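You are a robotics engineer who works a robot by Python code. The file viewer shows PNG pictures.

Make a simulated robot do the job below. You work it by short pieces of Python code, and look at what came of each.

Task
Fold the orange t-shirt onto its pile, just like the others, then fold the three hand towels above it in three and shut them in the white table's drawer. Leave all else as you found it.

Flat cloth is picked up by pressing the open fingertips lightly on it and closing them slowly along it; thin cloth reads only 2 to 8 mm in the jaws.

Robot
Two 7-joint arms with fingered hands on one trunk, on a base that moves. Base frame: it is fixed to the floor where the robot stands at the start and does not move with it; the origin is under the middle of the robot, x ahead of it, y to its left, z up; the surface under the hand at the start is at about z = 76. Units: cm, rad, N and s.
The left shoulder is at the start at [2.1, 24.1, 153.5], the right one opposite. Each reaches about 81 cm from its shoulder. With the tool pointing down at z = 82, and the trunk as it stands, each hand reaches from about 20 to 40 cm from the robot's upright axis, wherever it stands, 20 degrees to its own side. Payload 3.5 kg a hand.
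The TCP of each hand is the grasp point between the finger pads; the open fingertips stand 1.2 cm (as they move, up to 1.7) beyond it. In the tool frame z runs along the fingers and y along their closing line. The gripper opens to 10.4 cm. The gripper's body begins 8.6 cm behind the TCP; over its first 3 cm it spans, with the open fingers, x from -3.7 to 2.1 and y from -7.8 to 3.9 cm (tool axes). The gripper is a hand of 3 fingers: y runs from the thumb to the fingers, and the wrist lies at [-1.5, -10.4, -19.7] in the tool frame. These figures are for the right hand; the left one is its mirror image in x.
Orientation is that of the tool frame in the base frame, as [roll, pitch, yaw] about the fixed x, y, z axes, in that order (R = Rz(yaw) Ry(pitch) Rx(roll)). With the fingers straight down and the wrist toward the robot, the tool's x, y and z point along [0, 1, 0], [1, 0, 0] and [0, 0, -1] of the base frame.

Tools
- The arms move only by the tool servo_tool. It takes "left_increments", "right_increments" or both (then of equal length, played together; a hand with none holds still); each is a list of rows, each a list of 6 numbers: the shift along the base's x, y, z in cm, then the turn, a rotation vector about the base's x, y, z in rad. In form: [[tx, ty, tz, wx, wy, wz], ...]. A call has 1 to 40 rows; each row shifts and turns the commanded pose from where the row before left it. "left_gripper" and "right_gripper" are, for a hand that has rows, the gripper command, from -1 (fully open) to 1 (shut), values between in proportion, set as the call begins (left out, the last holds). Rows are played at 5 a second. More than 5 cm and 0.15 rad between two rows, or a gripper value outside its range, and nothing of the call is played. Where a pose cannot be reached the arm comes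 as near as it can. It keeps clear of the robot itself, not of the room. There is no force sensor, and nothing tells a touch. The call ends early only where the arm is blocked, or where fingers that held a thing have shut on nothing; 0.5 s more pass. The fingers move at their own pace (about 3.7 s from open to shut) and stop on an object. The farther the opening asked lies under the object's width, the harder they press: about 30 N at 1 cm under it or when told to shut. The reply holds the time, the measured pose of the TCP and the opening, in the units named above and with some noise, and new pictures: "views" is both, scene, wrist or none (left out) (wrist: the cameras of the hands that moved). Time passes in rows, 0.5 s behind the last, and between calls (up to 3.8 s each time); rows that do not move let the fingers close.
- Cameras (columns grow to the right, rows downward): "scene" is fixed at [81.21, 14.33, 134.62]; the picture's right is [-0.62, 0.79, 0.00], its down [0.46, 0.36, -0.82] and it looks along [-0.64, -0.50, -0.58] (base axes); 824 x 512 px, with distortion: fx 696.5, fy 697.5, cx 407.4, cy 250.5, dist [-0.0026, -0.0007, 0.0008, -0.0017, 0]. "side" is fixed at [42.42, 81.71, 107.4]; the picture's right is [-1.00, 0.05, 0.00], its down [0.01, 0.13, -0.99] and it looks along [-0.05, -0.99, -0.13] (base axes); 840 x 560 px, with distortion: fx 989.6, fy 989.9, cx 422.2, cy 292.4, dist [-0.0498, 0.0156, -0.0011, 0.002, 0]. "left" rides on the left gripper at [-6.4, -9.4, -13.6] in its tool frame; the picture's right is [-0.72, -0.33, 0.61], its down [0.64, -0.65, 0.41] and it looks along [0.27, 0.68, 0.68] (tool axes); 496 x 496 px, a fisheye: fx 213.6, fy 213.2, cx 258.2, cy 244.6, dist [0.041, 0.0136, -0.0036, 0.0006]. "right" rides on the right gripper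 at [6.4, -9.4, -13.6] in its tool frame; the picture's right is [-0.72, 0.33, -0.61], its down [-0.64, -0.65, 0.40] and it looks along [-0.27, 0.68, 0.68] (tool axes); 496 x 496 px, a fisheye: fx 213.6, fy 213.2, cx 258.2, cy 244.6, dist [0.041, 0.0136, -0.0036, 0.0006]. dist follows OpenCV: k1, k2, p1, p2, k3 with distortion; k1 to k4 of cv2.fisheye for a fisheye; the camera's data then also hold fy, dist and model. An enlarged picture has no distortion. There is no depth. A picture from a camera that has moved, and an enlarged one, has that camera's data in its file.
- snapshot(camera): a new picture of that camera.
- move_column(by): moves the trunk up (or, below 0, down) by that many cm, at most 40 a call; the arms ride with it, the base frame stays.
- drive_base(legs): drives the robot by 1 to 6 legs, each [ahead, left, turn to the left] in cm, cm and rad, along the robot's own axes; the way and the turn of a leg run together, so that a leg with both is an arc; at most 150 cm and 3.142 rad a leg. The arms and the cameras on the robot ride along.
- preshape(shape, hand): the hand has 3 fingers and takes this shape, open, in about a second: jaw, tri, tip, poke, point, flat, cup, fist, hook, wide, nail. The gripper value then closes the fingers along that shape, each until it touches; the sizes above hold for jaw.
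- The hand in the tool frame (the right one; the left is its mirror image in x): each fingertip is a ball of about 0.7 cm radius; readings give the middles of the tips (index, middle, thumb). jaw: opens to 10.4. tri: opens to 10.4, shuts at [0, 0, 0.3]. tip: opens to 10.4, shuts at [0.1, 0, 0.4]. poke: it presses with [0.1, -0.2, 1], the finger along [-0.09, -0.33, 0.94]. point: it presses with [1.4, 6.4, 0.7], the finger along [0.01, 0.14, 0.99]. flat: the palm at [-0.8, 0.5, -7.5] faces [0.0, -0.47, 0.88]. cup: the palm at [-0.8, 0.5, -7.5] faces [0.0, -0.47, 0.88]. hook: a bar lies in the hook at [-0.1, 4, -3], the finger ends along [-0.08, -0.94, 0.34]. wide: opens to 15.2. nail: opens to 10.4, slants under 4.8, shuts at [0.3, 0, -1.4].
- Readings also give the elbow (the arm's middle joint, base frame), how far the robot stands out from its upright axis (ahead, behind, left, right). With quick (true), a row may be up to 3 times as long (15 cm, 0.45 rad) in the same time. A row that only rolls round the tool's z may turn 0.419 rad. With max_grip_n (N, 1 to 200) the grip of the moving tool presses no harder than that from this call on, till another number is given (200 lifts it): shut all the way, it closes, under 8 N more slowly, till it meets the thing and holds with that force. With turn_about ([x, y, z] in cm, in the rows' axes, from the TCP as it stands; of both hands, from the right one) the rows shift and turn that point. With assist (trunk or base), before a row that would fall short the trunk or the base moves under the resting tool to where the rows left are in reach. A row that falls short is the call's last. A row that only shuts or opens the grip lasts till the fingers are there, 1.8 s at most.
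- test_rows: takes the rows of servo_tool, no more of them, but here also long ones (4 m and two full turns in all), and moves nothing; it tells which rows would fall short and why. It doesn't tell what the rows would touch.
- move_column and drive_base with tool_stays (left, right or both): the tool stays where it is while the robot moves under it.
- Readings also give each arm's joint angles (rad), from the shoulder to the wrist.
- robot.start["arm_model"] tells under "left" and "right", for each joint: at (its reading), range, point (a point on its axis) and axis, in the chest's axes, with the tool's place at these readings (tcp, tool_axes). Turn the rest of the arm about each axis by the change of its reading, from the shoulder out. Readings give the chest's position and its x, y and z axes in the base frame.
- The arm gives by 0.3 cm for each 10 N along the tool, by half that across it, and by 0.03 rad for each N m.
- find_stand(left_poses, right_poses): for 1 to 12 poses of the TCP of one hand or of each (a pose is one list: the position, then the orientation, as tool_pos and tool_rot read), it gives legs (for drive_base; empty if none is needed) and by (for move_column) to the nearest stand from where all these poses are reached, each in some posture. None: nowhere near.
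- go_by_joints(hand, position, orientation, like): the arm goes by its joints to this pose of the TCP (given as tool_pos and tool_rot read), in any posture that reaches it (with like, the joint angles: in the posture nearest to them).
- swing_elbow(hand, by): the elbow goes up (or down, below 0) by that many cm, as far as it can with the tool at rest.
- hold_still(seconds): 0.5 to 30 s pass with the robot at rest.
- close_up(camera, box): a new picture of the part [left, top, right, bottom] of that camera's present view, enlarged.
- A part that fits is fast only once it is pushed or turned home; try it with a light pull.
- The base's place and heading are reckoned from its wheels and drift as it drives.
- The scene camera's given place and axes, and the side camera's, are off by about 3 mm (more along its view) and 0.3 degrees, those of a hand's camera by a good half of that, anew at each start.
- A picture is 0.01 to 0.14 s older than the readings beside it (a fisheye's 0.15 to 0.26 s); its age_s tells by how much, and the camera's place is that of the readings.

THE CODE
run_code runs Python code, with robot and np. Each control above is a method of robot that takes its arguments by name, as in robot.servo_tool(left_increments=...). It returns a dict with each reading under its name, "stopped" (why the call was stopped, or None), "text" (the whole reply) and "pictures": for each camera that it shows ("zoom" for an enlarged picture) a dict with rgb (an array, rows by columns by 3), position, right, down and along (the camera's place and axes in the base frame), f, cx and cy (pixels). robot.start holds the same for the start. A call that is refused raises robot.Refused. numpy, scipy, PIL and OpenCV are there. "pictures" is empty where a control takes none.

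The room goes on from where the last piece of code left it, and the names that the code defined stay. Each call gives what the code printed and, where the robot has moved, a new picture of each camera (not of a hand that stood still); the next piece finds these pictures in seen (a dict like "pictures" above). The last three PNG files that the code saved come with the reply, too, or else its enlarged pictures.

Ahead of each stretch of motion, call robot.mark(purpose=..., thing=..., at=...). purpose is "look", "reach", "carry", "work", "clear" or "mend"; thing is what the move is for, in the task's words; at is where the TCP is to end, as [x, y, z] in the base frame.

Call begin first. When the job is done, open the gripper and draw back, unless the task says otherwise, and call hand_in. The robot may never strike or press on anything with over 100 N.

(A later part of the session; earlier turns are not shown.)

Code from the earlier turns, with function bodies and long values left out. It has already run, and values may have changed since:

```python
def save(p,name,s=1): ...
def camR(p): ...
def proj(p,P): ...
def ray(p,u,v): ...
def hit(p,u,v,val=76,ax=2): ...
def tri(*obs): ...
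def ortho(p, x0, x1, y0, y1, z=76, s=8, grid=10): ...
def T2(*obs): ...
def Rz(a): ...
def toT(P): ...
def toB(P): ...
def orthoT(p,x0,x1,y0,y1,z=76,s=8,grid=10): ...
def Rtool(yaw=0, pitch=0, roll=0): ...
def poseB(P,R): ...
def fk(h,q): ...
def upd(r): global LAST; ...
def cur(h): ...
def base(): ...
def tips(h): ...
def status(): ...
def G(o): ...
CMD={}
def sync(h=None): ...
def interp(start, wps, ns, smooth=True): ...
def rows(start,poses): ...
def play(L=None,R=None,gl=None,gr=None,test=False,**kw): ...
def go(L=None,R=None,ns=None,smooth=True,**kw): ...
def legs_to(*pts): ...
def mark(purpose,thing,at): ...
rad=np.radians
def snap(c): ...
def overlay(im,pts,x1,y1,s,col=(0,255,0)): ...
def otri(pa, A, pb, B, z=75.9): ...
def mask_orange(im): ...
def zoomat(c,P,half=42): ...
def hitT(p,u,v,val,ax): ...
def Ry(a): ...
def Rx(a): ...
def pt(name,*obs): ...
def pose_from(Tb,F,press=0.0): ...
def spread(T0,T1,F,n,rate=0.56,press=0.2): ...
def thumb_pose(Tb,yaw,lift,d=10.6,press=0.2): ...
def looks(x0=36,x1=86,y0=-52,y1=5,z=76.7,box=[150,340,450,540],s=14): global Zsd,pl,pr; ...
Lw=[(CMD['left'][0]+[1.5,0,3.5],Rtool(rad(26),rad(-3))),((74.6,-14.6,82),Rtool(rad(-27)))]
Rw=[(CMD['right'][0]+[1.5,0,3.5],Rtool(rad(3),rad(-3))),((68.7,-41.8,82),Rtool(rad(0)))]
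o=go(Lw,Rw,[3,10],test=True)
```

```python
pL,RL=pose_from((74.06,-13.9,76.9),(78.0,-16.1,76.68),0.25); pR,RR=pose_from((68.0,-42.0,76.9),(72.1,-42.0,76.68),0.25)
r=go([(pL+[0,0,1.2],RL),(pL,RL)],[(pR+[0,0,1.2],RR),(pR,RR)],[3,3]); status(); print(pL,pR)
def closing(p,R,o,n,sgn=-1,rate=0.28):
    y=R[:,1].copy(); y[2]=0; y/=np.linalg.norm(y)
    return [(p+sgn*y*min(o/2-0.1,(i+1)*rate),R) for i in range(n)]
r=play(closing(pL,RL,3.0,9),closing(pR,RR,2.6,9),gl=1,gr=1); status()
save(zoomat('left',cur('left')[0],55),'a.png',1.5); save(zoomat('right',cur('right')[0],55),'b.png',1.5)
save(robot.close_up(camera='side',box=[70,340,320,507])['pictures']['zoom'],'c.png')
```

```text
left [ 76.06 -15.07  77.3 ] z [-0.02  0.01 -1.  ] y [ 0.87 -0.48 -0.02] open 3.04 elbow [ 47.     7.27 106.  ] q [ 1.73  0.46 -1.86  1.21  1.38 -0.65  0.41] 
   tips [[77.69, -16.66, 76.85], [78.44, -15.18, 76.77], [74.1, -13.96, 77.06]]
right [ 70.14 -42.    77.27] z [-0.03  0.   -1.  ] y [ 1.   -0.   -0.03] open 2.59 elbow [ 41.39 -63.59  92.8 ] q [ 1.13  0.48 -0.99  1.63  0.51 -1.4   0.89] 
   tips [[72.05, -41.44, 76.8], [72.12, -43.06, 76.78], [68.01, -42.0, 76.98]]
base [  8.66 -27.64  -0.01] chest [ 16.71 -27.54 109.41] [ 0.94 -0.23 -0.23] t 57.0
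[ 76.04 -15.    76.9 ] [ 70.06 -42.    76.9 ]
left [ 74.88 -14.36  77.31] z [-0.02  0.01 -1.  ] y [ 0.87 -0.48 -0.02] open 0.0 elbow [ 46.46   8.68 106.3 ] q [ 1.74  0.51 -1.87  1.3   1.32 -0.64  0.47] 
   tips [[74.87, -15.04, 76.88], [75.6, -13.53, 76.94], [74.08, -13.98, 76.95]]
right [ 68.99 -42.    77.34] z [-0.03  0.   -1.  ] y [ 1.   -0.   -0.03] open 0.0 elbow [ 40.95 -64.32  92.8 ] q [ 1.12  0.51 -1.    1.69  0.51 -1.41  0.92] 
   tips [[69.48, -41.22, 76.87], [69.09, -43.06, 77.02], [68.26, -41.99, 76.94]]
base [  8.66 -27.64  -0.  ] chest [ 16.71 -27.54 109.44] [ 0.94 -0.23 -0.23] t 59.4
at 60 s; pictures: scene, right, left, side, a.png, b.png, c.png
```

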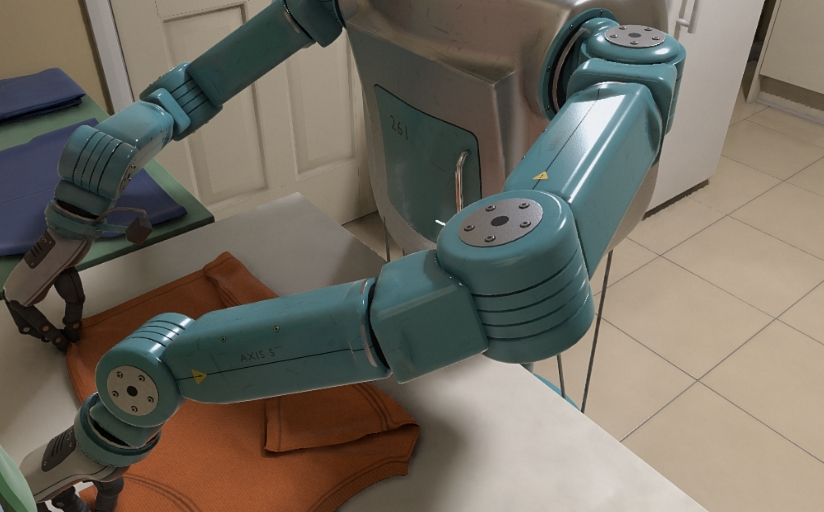

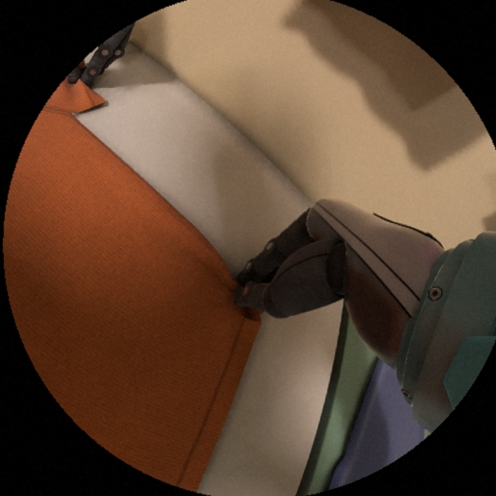

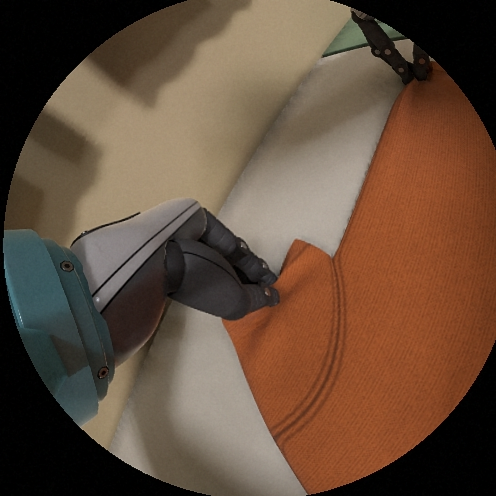

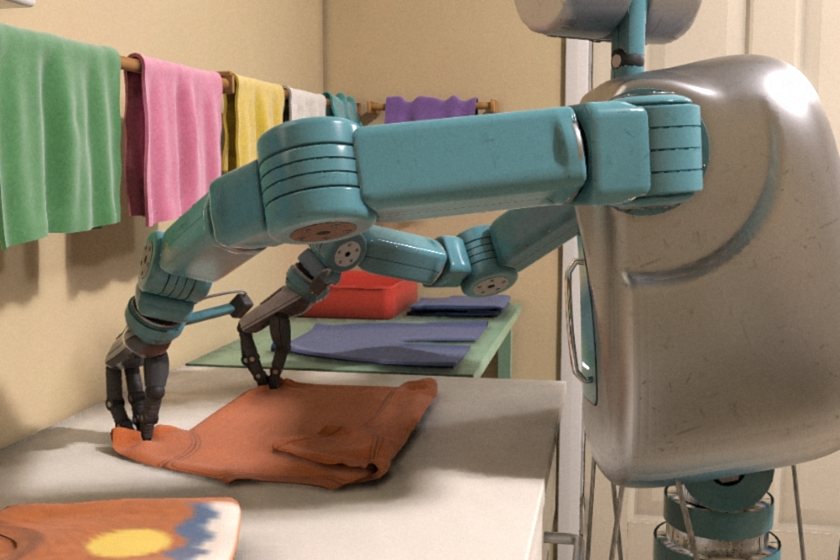

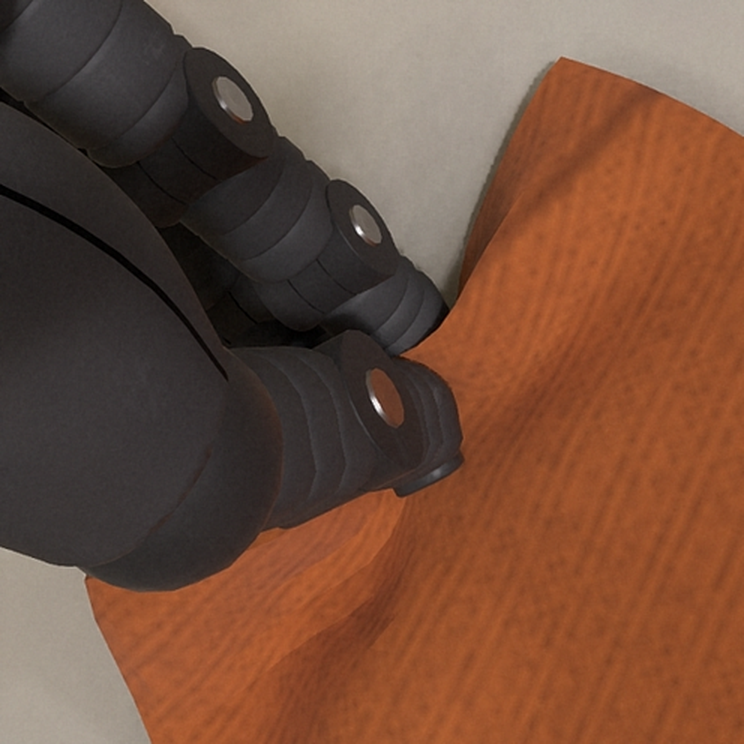

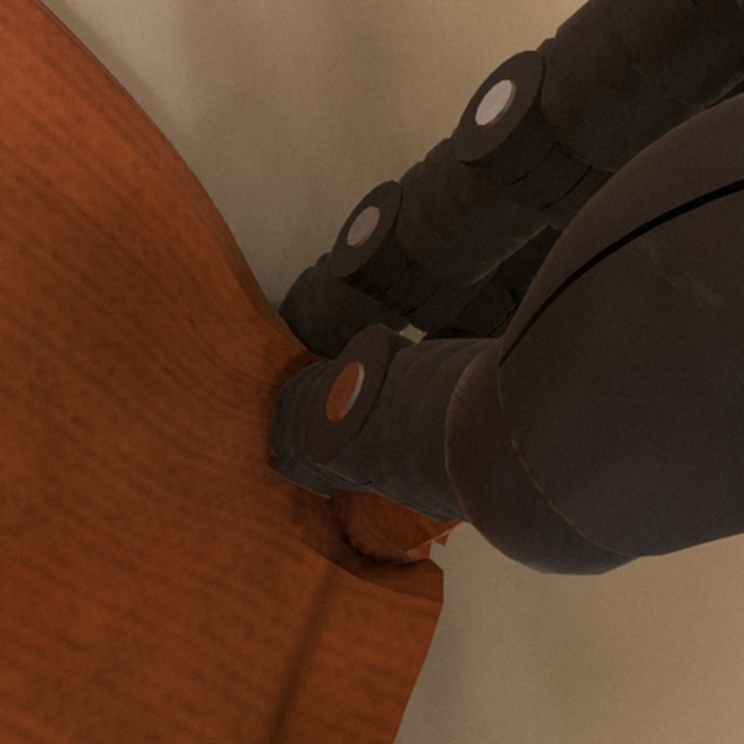

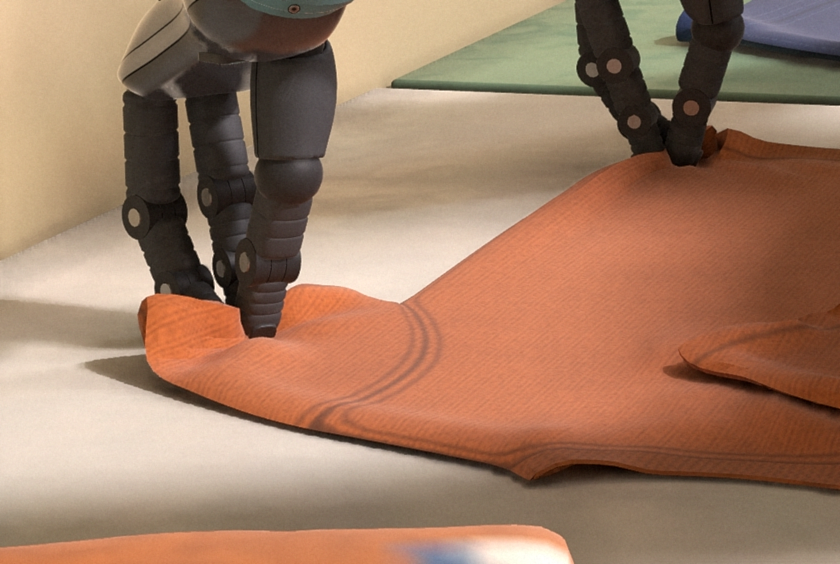

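```python
mark('work','orange t-shirt',(54.5,-14.4,80))
Lw=[((73.5,-14.4,80.3),Rtool(rad(-26),rad(3))),((66,-14.3,83.2),Rtool(rad(-12),rad(15))),((59,-14.3,82.3),Rtool(rad(2),rad(26))),((54.8,-14.4,80.2),Rtool(rad(12),rad(32)))]
Rw=[((68.5,-42,78.6),Rtool(0,rad(3))),((65.7,-42,79.6),Rtool(0,rad(15))),((63.2,-42.1,79.4),Rtool(0,rad(26))),((61.5,-42.2,78.7),Rtool(0,rad(32)))]
ns=[3,5,4,4]
o=go(Lw,Rw,ns,test=True)
if 'every row' in o['text']:
    r=go(Lw,Rw,ns); status(); looks(box=[130,340,450,550])
```

```text
every row is in reach
left fingertips at the last pose, as now bent (base frame): [[50.4, -27.4, 80.0], [50.2, -25.7, 79.9], [49.3, -26.8, 79.4]]
right fingertips at the last pose, as now bent (base frame): [[50.8, -54.9, 78.5], [50.0, -56.6, 78.5], [49.6, -55.3, 77.9]]
left [ 54.73 -14.4   80.2 ] z [ 0.52  0.11 -0.85] y [0.83 0.18 0.53] open 0.0 elbow [39.37 10.79 91.9 ] q [ 1.13  0.59 -1.7   2.35 -0.37 -1.98  1.68] 
   tips [[55.35, -14.88, 80.02], [54.73, -13.22, 79.95], [54.23, -14.49, 79.55]]
right [ 61.55 -42.27  78.68] z [ 0.53 -0.   -0.85] y [ 0.85 -0.    0.53] open 0.0 elbow [ 31.85 -69.69  88.6 ] q [ 0.76  0.73 -1.16  2.21 -0.39 -1.33  1.34] 
   tips [[62.22, -41.49, 78.55], [61.81, -43.33, 78.47], [61.16, -42.26, 77.94]]
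base [  8.66 -27.64  -0.01] chest [ 16.82 -27.55 109.45] [ 0.94 -0.23 -0.23] t 63.3
at 65 s; pictures: scene, right, left, side, a.png, b.png, c.png
```

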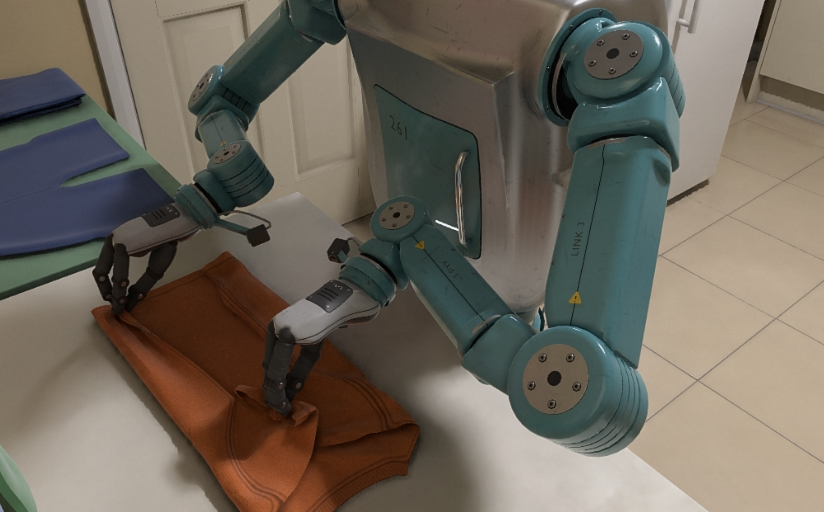

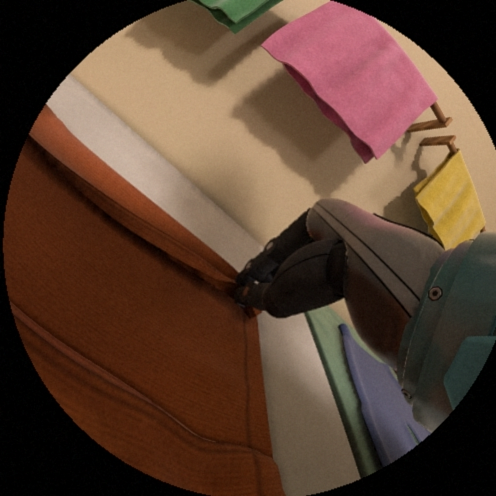

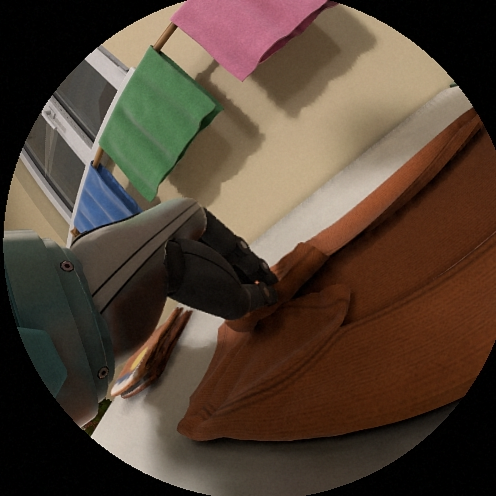

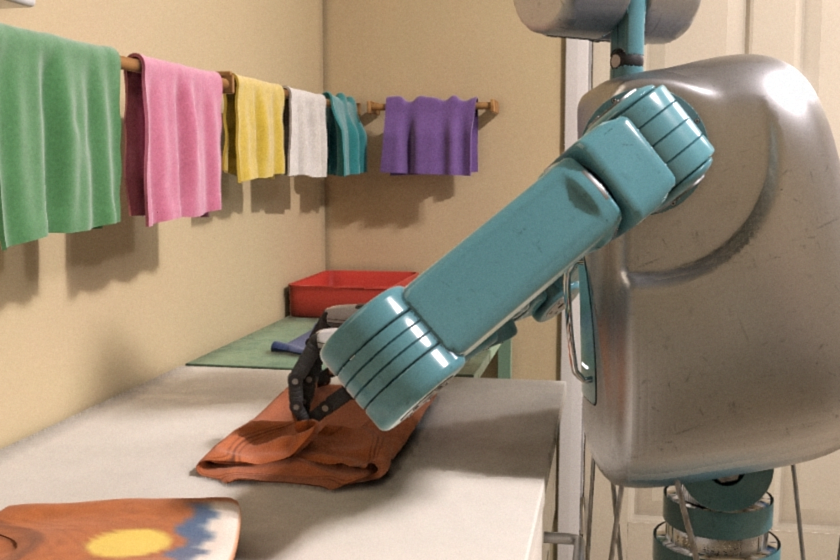

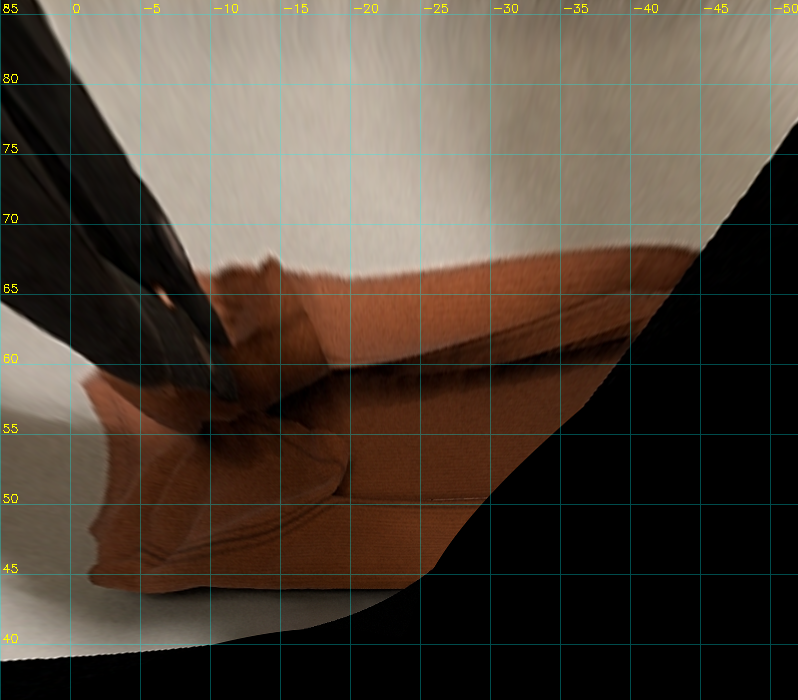

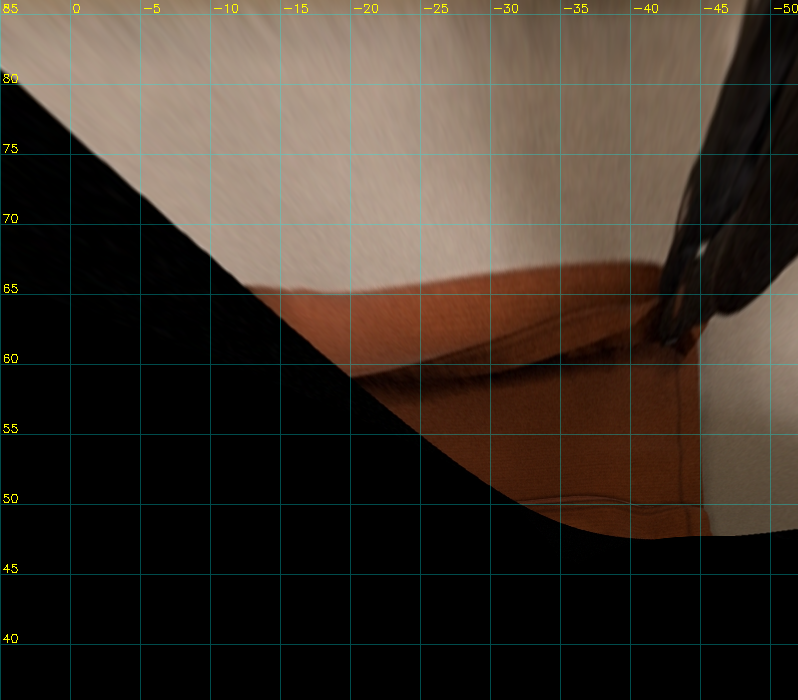

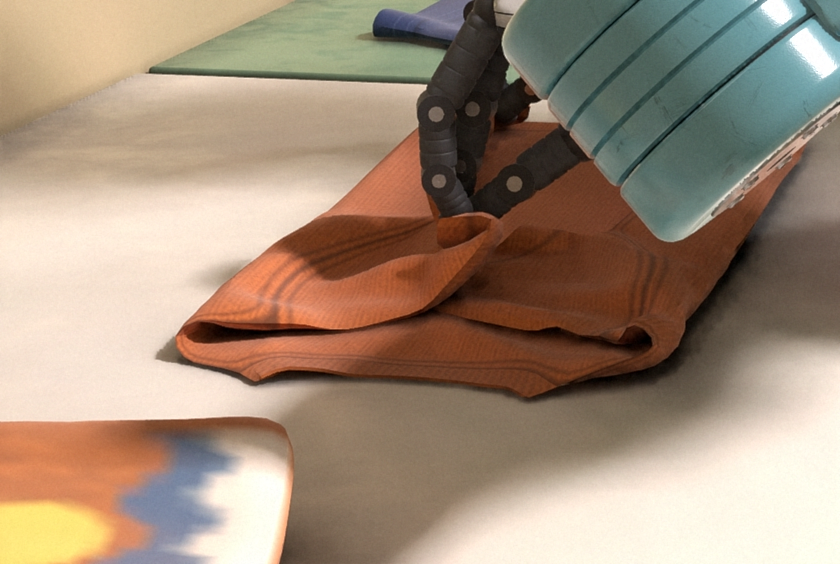

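```python
ps=snap('scene')
save(orthoT(ps,38,72,-50,2,z=76.8,s=20,grid=2),'a.png')
save(robot.close_up(camera='scene',box=[70,260,380,460])['pictures']['zoom'],'b.png',1.3)
print(toT(ps['position']))
```

```text
[ 75.62  32.89 134.62]
at 65 s; pictures: a.png, b.png
```

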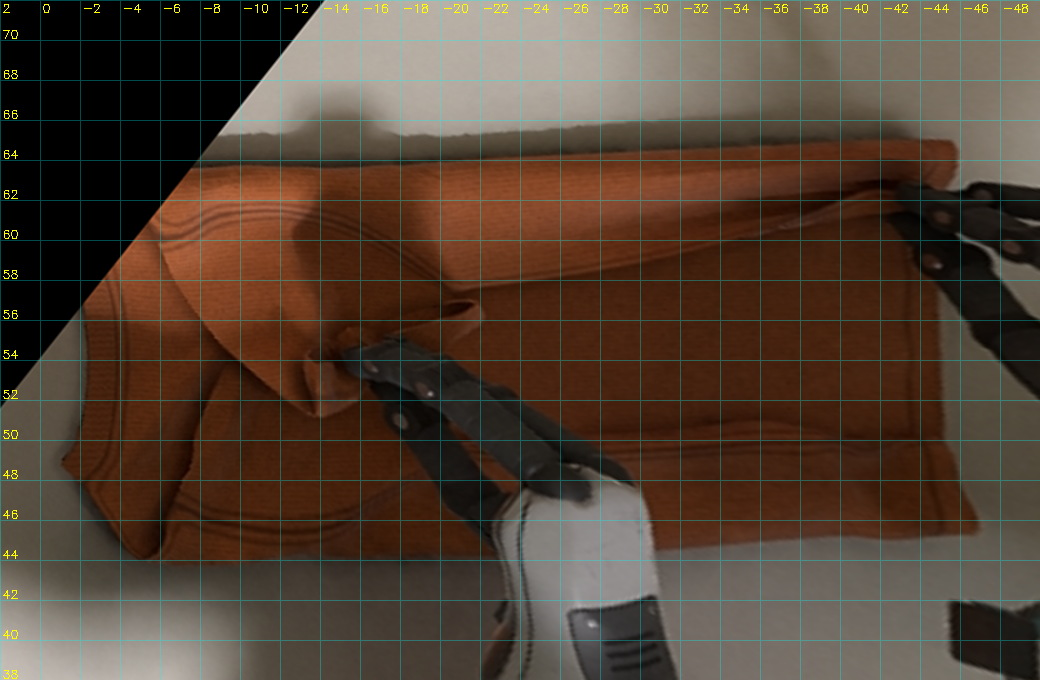

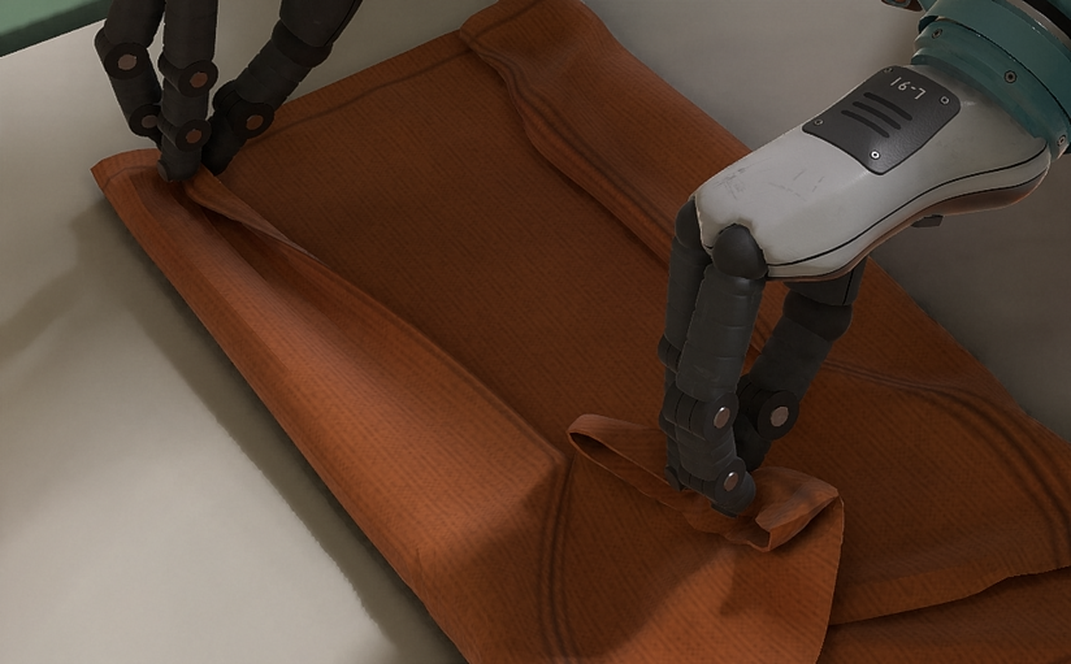

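```python
r=go([((53.6,-14.4,80.0),None)],[((59.7,-42.3,78.6),None)],[3])
mark('clear','orange t-shirt',(52,-10,85))
Lw=[((53.0,-14.5,79.9),Rtool(rad(14),rad(20))),((51.0,-15,79.3),Rtool(rad(16),rad(5))),((47.8,-15.5,79.4),Rtool(rad(18),rad(-6))),((49,-13,85),Rtool(rad(15),rad(-10)))]
Rw=[((59.0,-42.3,78.6),Rtool(0,rad(20))),((57.0,-42.3,78.4),Rtool(0,rad(5))),((53.8,-42.3,78.4),Rtool(0,rad(-6))),((52,-38,85),Rtool(rad(10),rad(-5)))]
ns=[4,3,4,4]
o=go(Lw,Rw,ns,test=True)
if 'every row' in o['text']:
    r=go(Lw,Rw,ns,gl=G(2.2),gr=G(2.2)); status(); looks(x0=36,x1=72,s=18,box=[130,340,450,550])
```

```text
left hand would fall short: row 11, 12, 13, 14, 15 (row 11: the arm would meet the robot's body; short by 0.3 cm and 0.035 rad; another posture of the arm reaches the last pose; with assist the robot looks for a place from which the rows are in reach)
left fingertips at the last pose, as now bent (base frame): [[44.8, -24.7, 84.5], [44.6, -23.0, 84.6], [43.7, -24.0, 84.8]]
right fingertips at the last pose, as now bent (base frame): [[42.2, -48.5, 84.4], [41.8, -50.2, 84.7], [40.9, -49.1, 84.6]]
at 66 s; pictures: scene, right, left, side
```

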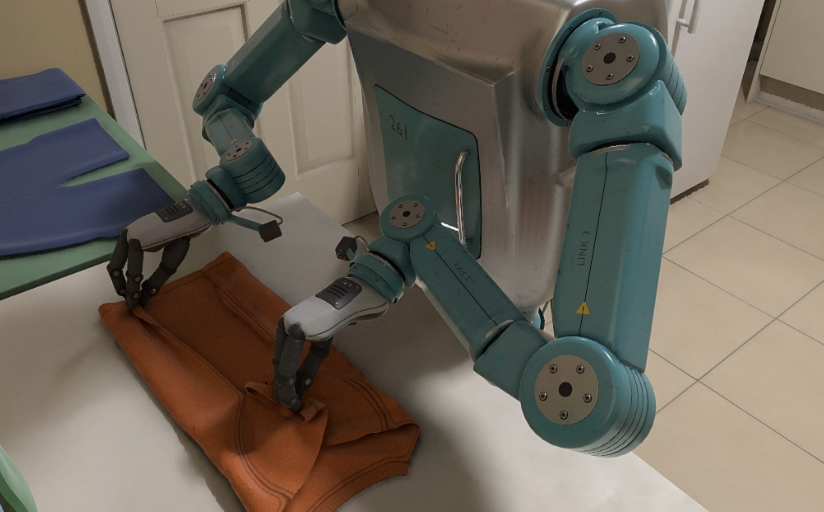

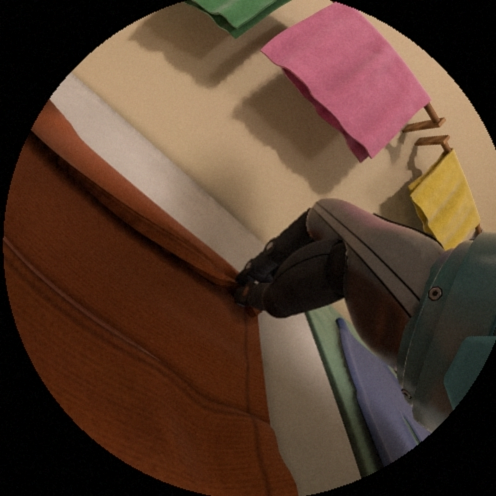

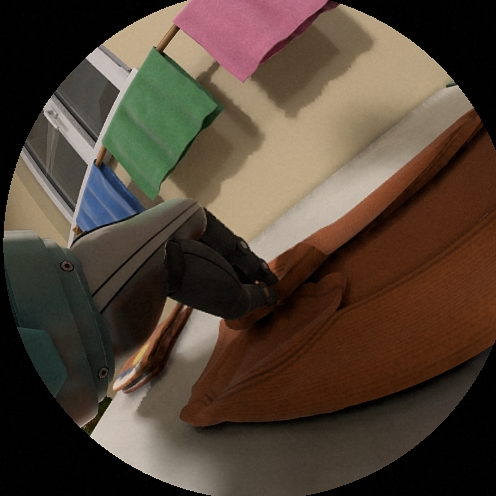

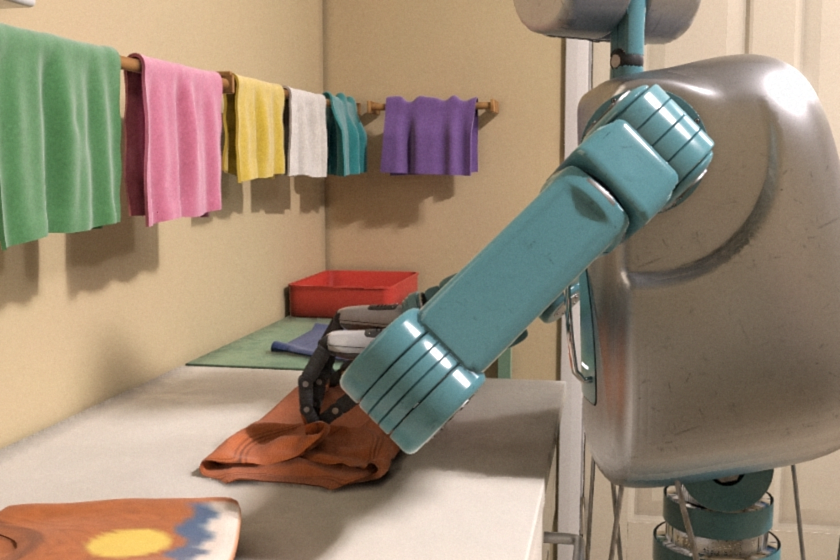

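```python
Lw=[((53.0,-14.5,79.9),Rtool(rad(8),rad(18))),((51.0,-15,79.3),Rtool(rad(-2),rad(0))),((48.0,-15.5,79.4),Rtool(rad(-14),rad(-12))),((51,-11,85),Rtool(rad(-30),rad(-12)))]
o=go(Lw,Rw,ns,test=True)
if 'every row' in o['text']:
    r=go(Lw,Rw,ns,gl=G(2.2),gr=G(2.2)); status(); looks(x0=36,x1=72,s=18,box=[130,340,450,550])
```

```text
every row is in reach
left fingertips at the last pose, as now bent (base frame): [[46.7, -23.2, 84.5], [47.8, -21.8, 84.6], [46.4, -21.9, 84.8]]
right fingertips at the last pose, as now bent (base frame): [[42.2, -48.5, 84.4], [41.8, -50.2, 84.7], [40.9, -49.1, 84.6]]
left [ 50.99 -11.03  85.02] z [-0.18  0.1  -0.98] y [ 0.85 -0.49 -0.2 ] open 2.29 elbow [ 37.    18.96 100.1 ] q [ 1.28  0.92 -1.08  2.34  1.07 -1.51  0.77] 
   tips [[52.12, -12.45, 84.25], [53.01, -10.8, 84.26], [49.33, -10.09, 85.12]]
right [ 52.02 -38.07  84.95] z [-0.09 -0.02 -1.  ] y [ 0.98  0.17 -0.09] open 2.23 elbow [ 40.2  -65.94  93.4 ] q [ 1.12  0.57 -1.01  2.36  0.67 -1.88  1.14] 
   tips [[53.79, -37.09, 84.43], [53.96, -38.84, 84.39], [50.13, -38.45, 84.79]]
base [  8.66 -27.64  -0.01] chest [ 16.75 -27.56 109.53] [ 0.94 -0.23 -0.23] t 69.9
at 70 s; pictures: scene, right, left, side, a.png, b.png, c.png
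```

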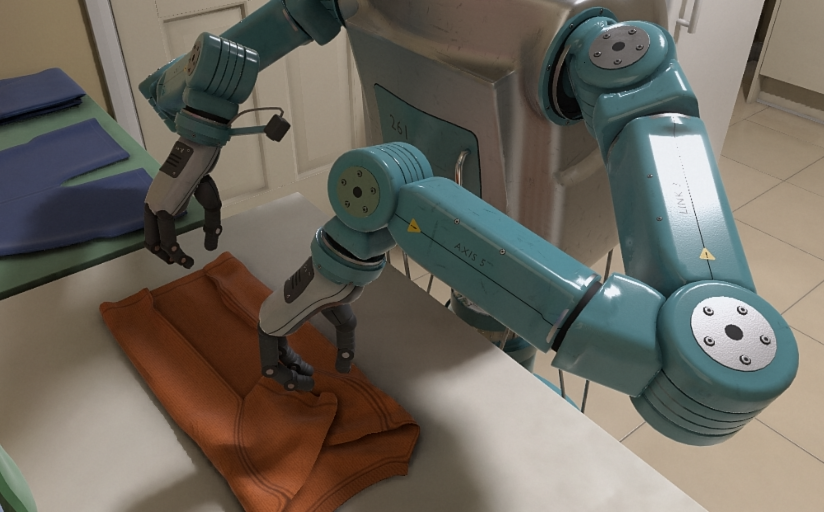

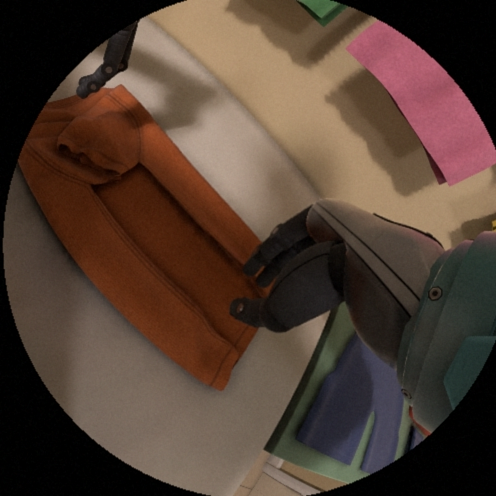

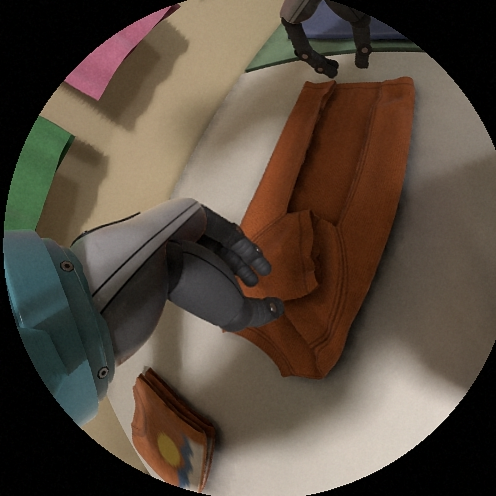

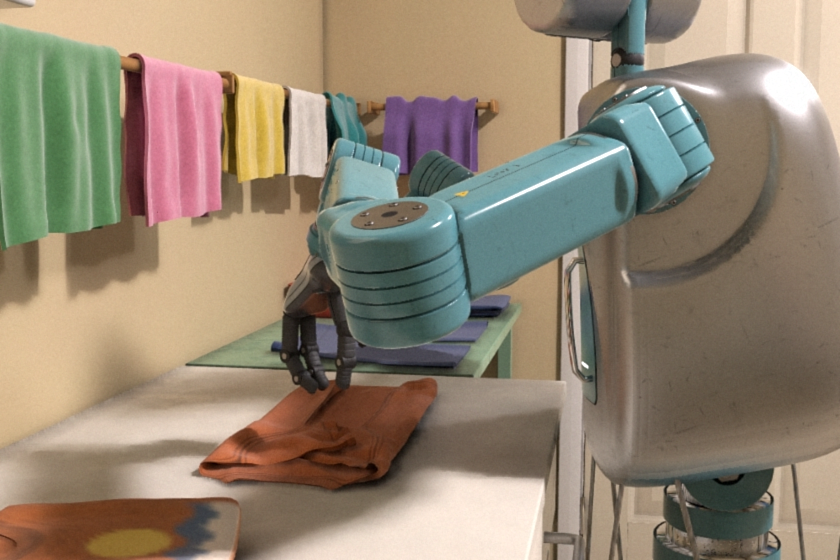

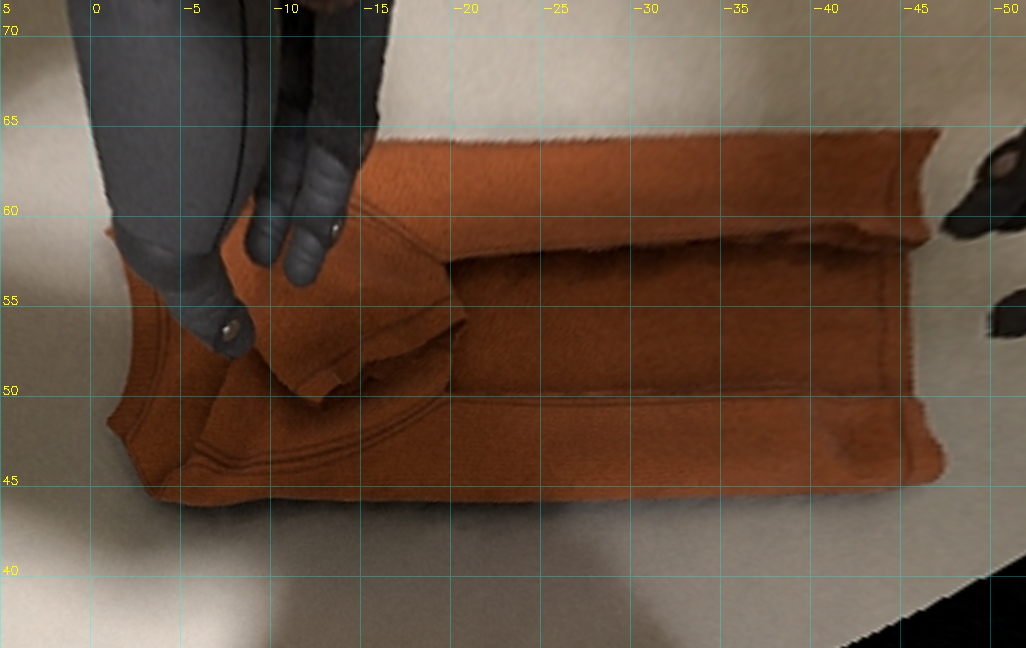

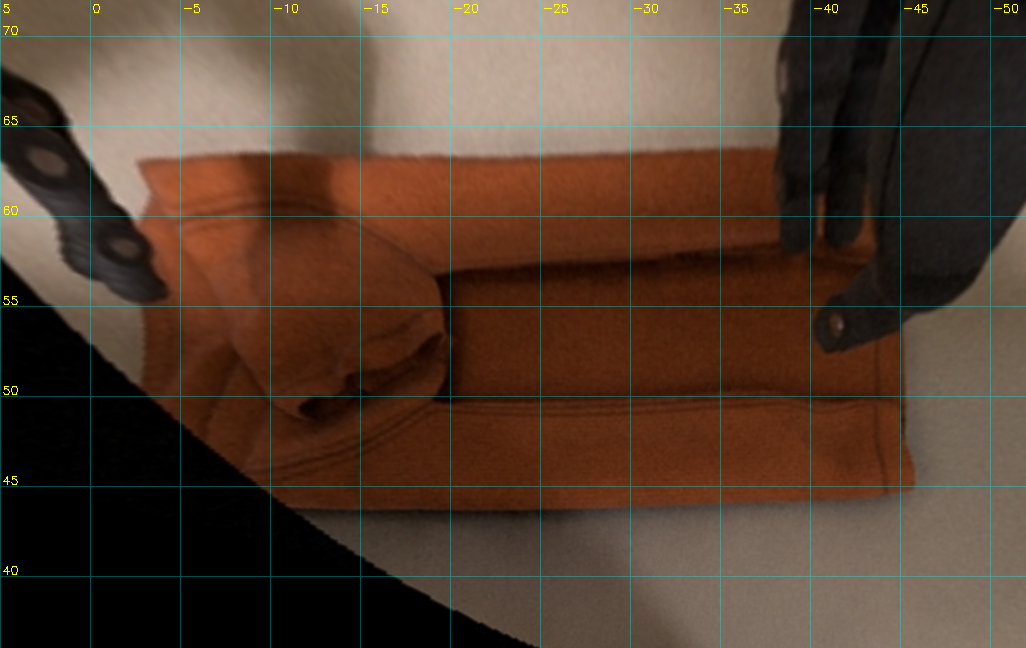

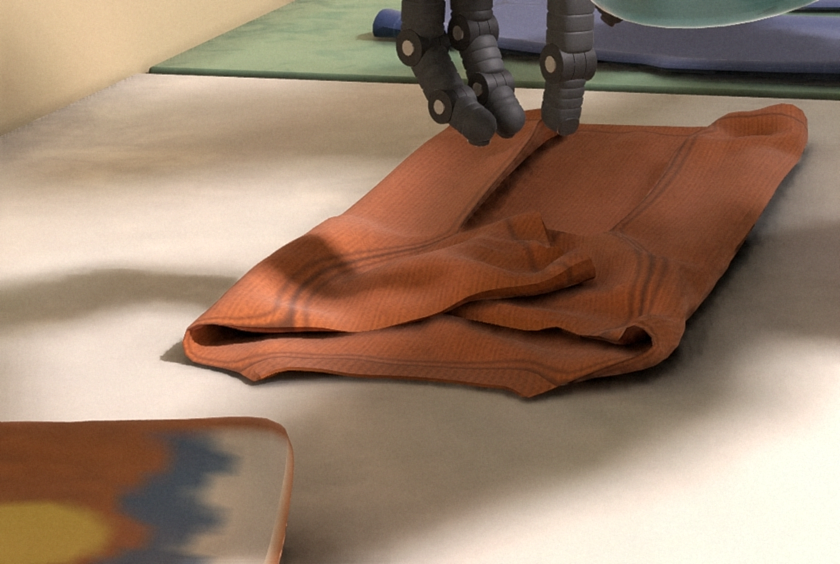

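```python
mark('reach','orange t-shirt',(61.3,-43.5,77.5))
pL,RL=pose_from((61.2,-41.3,77.15),(61.2,-45.9,76.8),0.0); pR,RR=pose_from((47.4,-46.4,76.8),(47.4,-41.8,77.15),0.0)
Lw=[((59,-27,86),Rtool(rad(-62),rad(-6))),(pL+[0,0,5],RL)]; Rw=[((48.5,-43,85),Rtool(rad(55))),(pR+[0,0,5],RR)]
o=go(Lw,Rw,[6,6],test=True)
def Rf(yaw,a): return Rx(rad(-a))@Rtool(rad(yaw))   # fingers tip toward -v by a
print(Rf(-90,30)[:,2])
o2=go(Lw+[(pL,RL),((61,-38,84),Rf(-90,5)),((60.7,-24,88),Rf(-90,15)),((60.4,-6,81),Rf(-90,30))],Rw+[(pR,RR),((47.2,-38,84),Rf(90,5)),((47,-24,88),Rf(90,15)),((46.6,-6,81),Rf(90,25))],[6,6,2,4,6,8],test=True)
```

```text
every row is in reach
left fingertips at the last pose, as now bent (base frame): [[48.3, -58.3, 81.8], [49.9, -58.7, 81.8], [49.7, -54.8, 82.1]]
right fingertips at the last pose, as now bent (base frame): [[35.7, -52.0, 82.1], [37.3, -52.5, 82.1], [35.4, -55.8, 81.8]]
[ 0.   -0.5  -0.87]
right hand would fall short: row 32 (row 32: joint 2 at its end (1 is at the shoulder); short by 2.1 cm and 0.017 rad; no clear posture reaches the last pose from here; it does with the base 0.0 cm ahead and 10.0 to the left; it does with the tool turned by [0.506, -0.122, 0.0] rad about the base axes; with assist the robot looks for a place from which the rows are in reach)
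left fingertips at the last pose, as now bent (base frame): [[56.3, -21.5, 81.5], [57.9, -21.9, 81.5], [57.6, -18.5, 79.7]]
right fingertips at the last pose, as now bent (base frame): [[43.7, -15.1, 79.8], [45.4, -15.6, 79.9], [43.5, -18.5, 81.5]]
at 70 s; pictures: scene, side
```

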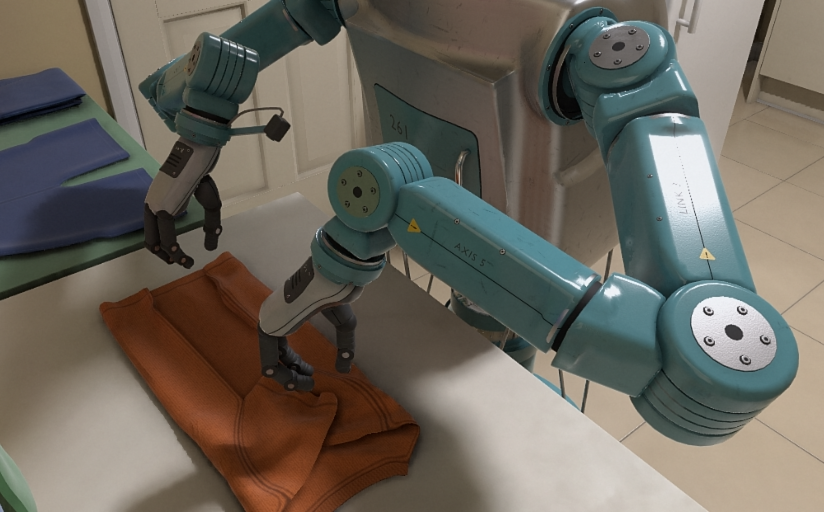

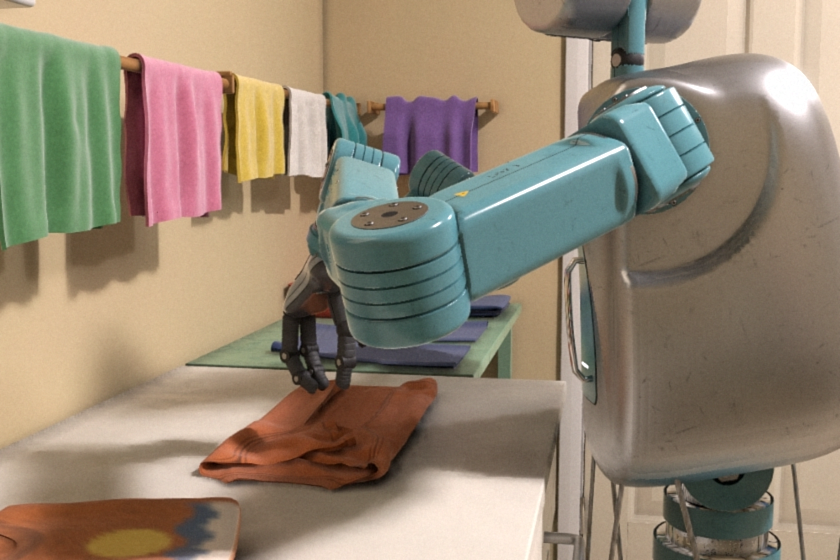

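```python
r=go(Lw,Rw,[6,6],gl=G(3.1),gr=G(3.1)); status()
pl=snap('left');pr=snap('right')
TT=list(tips('left'))+list(tips('right'))
save(np.hstack([overlay(orthoT(p,40,70,-52,-32,z=76.6,s=28,grid=2),TT,70,-32,28) for p in (pl,pr)]),'a.png')
```

```text
left [ 61.1  -43.57  82.3 ] z [-0.    0.06 -1.  ] y [-0.01 -1.   -0.06] open 3.02 elbow [ 47.27 -10.97 101.7 ] q [ 1.53 -0.16 -1.33  0.97  1.49 -1.13 -0.55] 
   tips [[60.5, -45.88, 81.73], [62.19, -45.83, 81.77], [61.06, -41.29, 82.11]]
right [ 47.47 -44.13  82.34] z [-0.   0.1 -1. ] y [-0.   1.   0.1] open 2.93 elbow [ 30.45 -77.12  97.8 ] q [ 0.93  1.08 -0.84  2.19  1.68 -1.13 -0.71] 
   tips [[46.82, -41.88, 82.24], [48.59, -41.91, 82.12], [47.45, -46.52, 81.72]]
base [  8.66 -27.64  -0.  ] chest [ 16.78 -27.49 109.45] [ 0.94 -0.23 -0.23] t 72.8
at 73 s; pictures: scene, right, left, side, a.png
```

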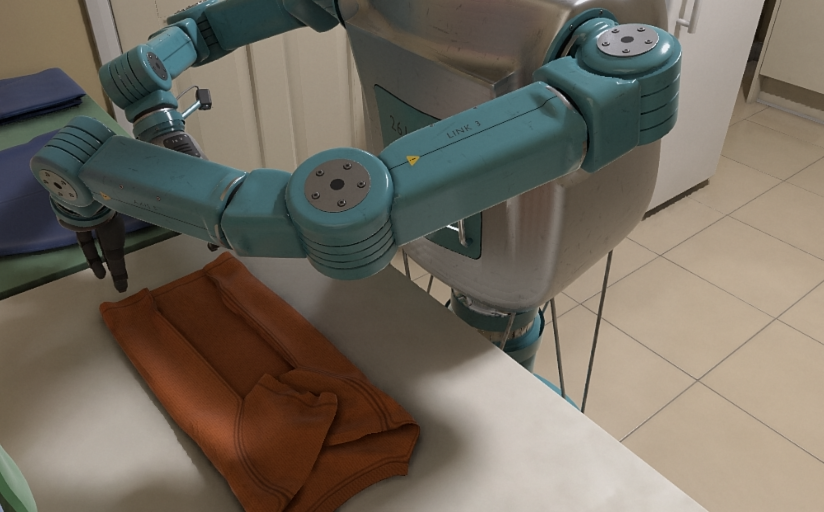

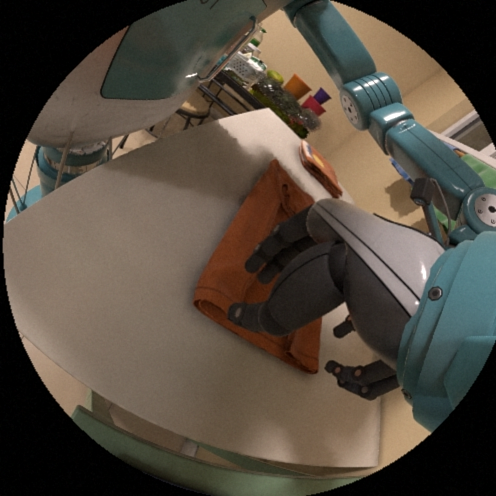

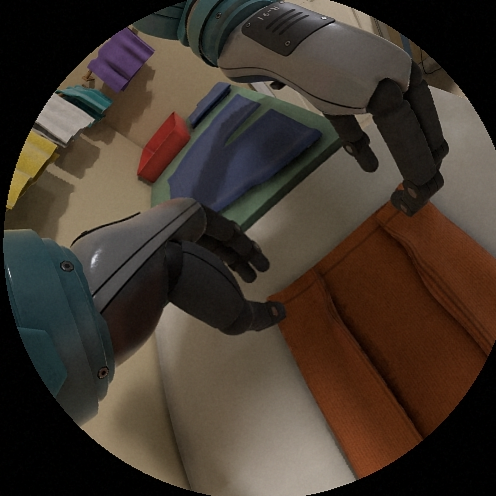

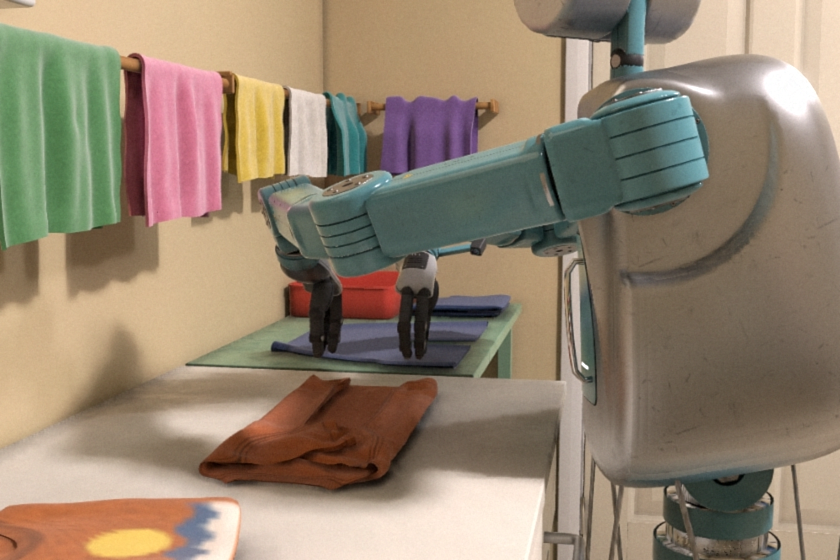

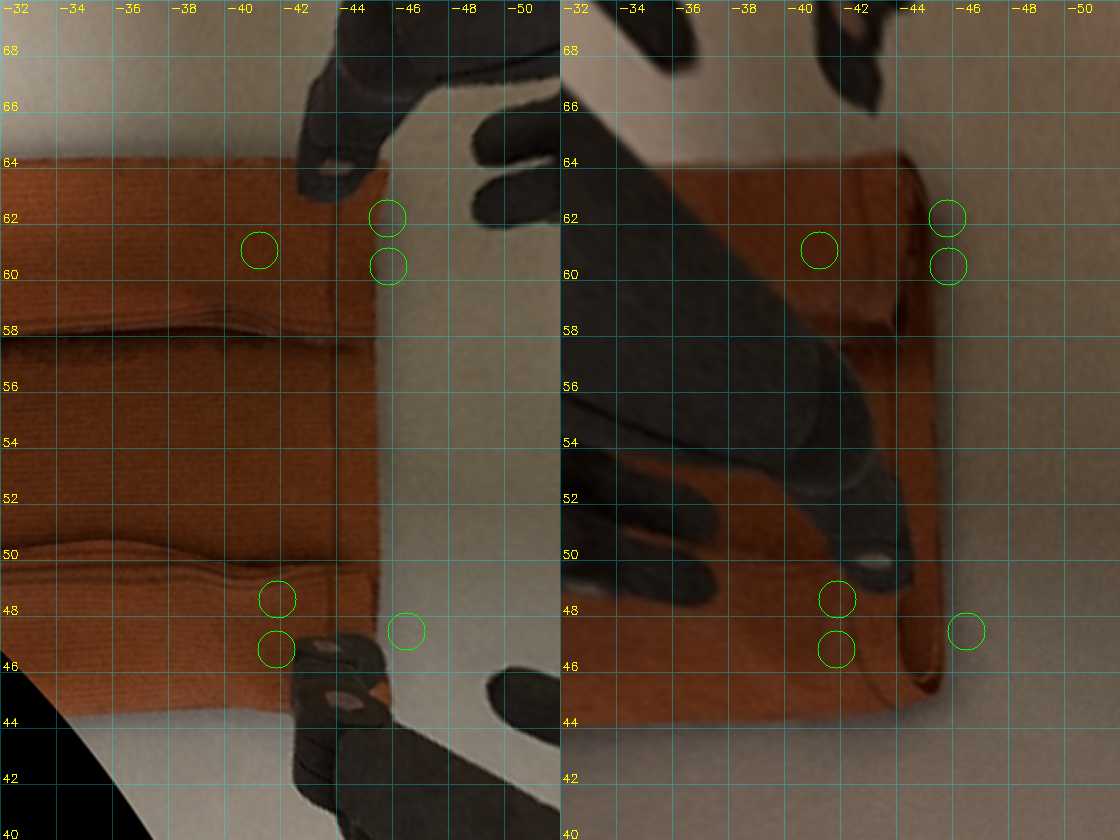

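```python
pL,RL=pose_from((61.2,-41.75,77.1),(61.2,-46.3,76.8),0.25); pR,RR=pose_from((47.5,-46.55,76.8),(47.5,-41.95,77.1),0.25)
r=go([(pL+[0,0,1.2],RL),(pL,RL)],[(pR+[0,0,1.2],RR),(pR,RR)],[3,3]); status(); print(pL,pR)
r=play(closing(pL,RL,3.0,9,-1),closing(pR,RR,3.0,9,+1),gl=1,gr=1); status()
save(zoomat('left',cur('left')[0],55),'a.png',1.5); save(zoomat('right',cur('right')[0],55),'b.png',1.5)
save(robot.close_up(camera='side',box=[270,330,470,464])['pictures']['zoom'],'c.png')
```

```text
left [ 61.15 -44.07  77.36] z [ 0.    0.05 -1.  ] y [-0.   -1.   -0.05] open 3.08 elbow [ 46.65 -11.84 100.6 ] q [ 1.5  -0.18 -1.47  0.87  1.59 -0.99 -0.64] 
   tips [[60.55, -46.39, 76.81], [62.25, -46.33, 76.86], [61.1, -41.79, 77.14]]
right [ 47.58 -44.28  77.43] z [ 0.    0.08 -1.  ] y [-0.    1.    0.08] open 3.11 elbow [ 29.82 -76.66  96.1 ] q [ 0.85  1.05 -0.9   2.12  1.59 -1.06 -0.79] 
   tips [[46.93, -42.03, 77.29], [48.67, -41.93, 77.24], [47.71, -46.49, 76.94]]
base [  8.66 -27.64  -0.01] chest [ 16.68 -27.51 109.51] [ 0.95 -0.23 -0.23] t 74.5
[ 61.2  -44.04  77.06] [ 47.5  -44.28  77.06]
left [ 61.09 -42.68  77.48] z [ 0.    0.04 -1.  ] y [-0.   -1.   -0.04] open 0.0 elbow [ 47.06 -10.09 100.4 ] q [ 1.5  -0.12 -1.47  0.95  1.58 -0.99 -0.61] 
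   tips [[60.42, -43.04, 77.01], [62.36, -42.99, 76.95], [61.11, -41.88, 77.06]]
right [ 47.6  -42.79  77.45] z [ 0.    0.09 -1.  ] y [-0.    1.    0.09] open 0.0 elbow [ 30.48 -75.98  95.4 ] q [ 0.86  1.01 -0.91  2.13  1.55 -1.06 -0.74] 
   tips [[47.12, -42.42, 76.99], [48.6, -42.41, 77.1], [47.75, -43.51, 77.06]]
base [  8.66 -27.64  -0.  ] chest [ 16.68 -27.49 109.5 ] [ 0.95 -0.23 -0.23] t 77.2
at 78 s; pictures: scene, right, left, side, a.png, b.png, c.png
```

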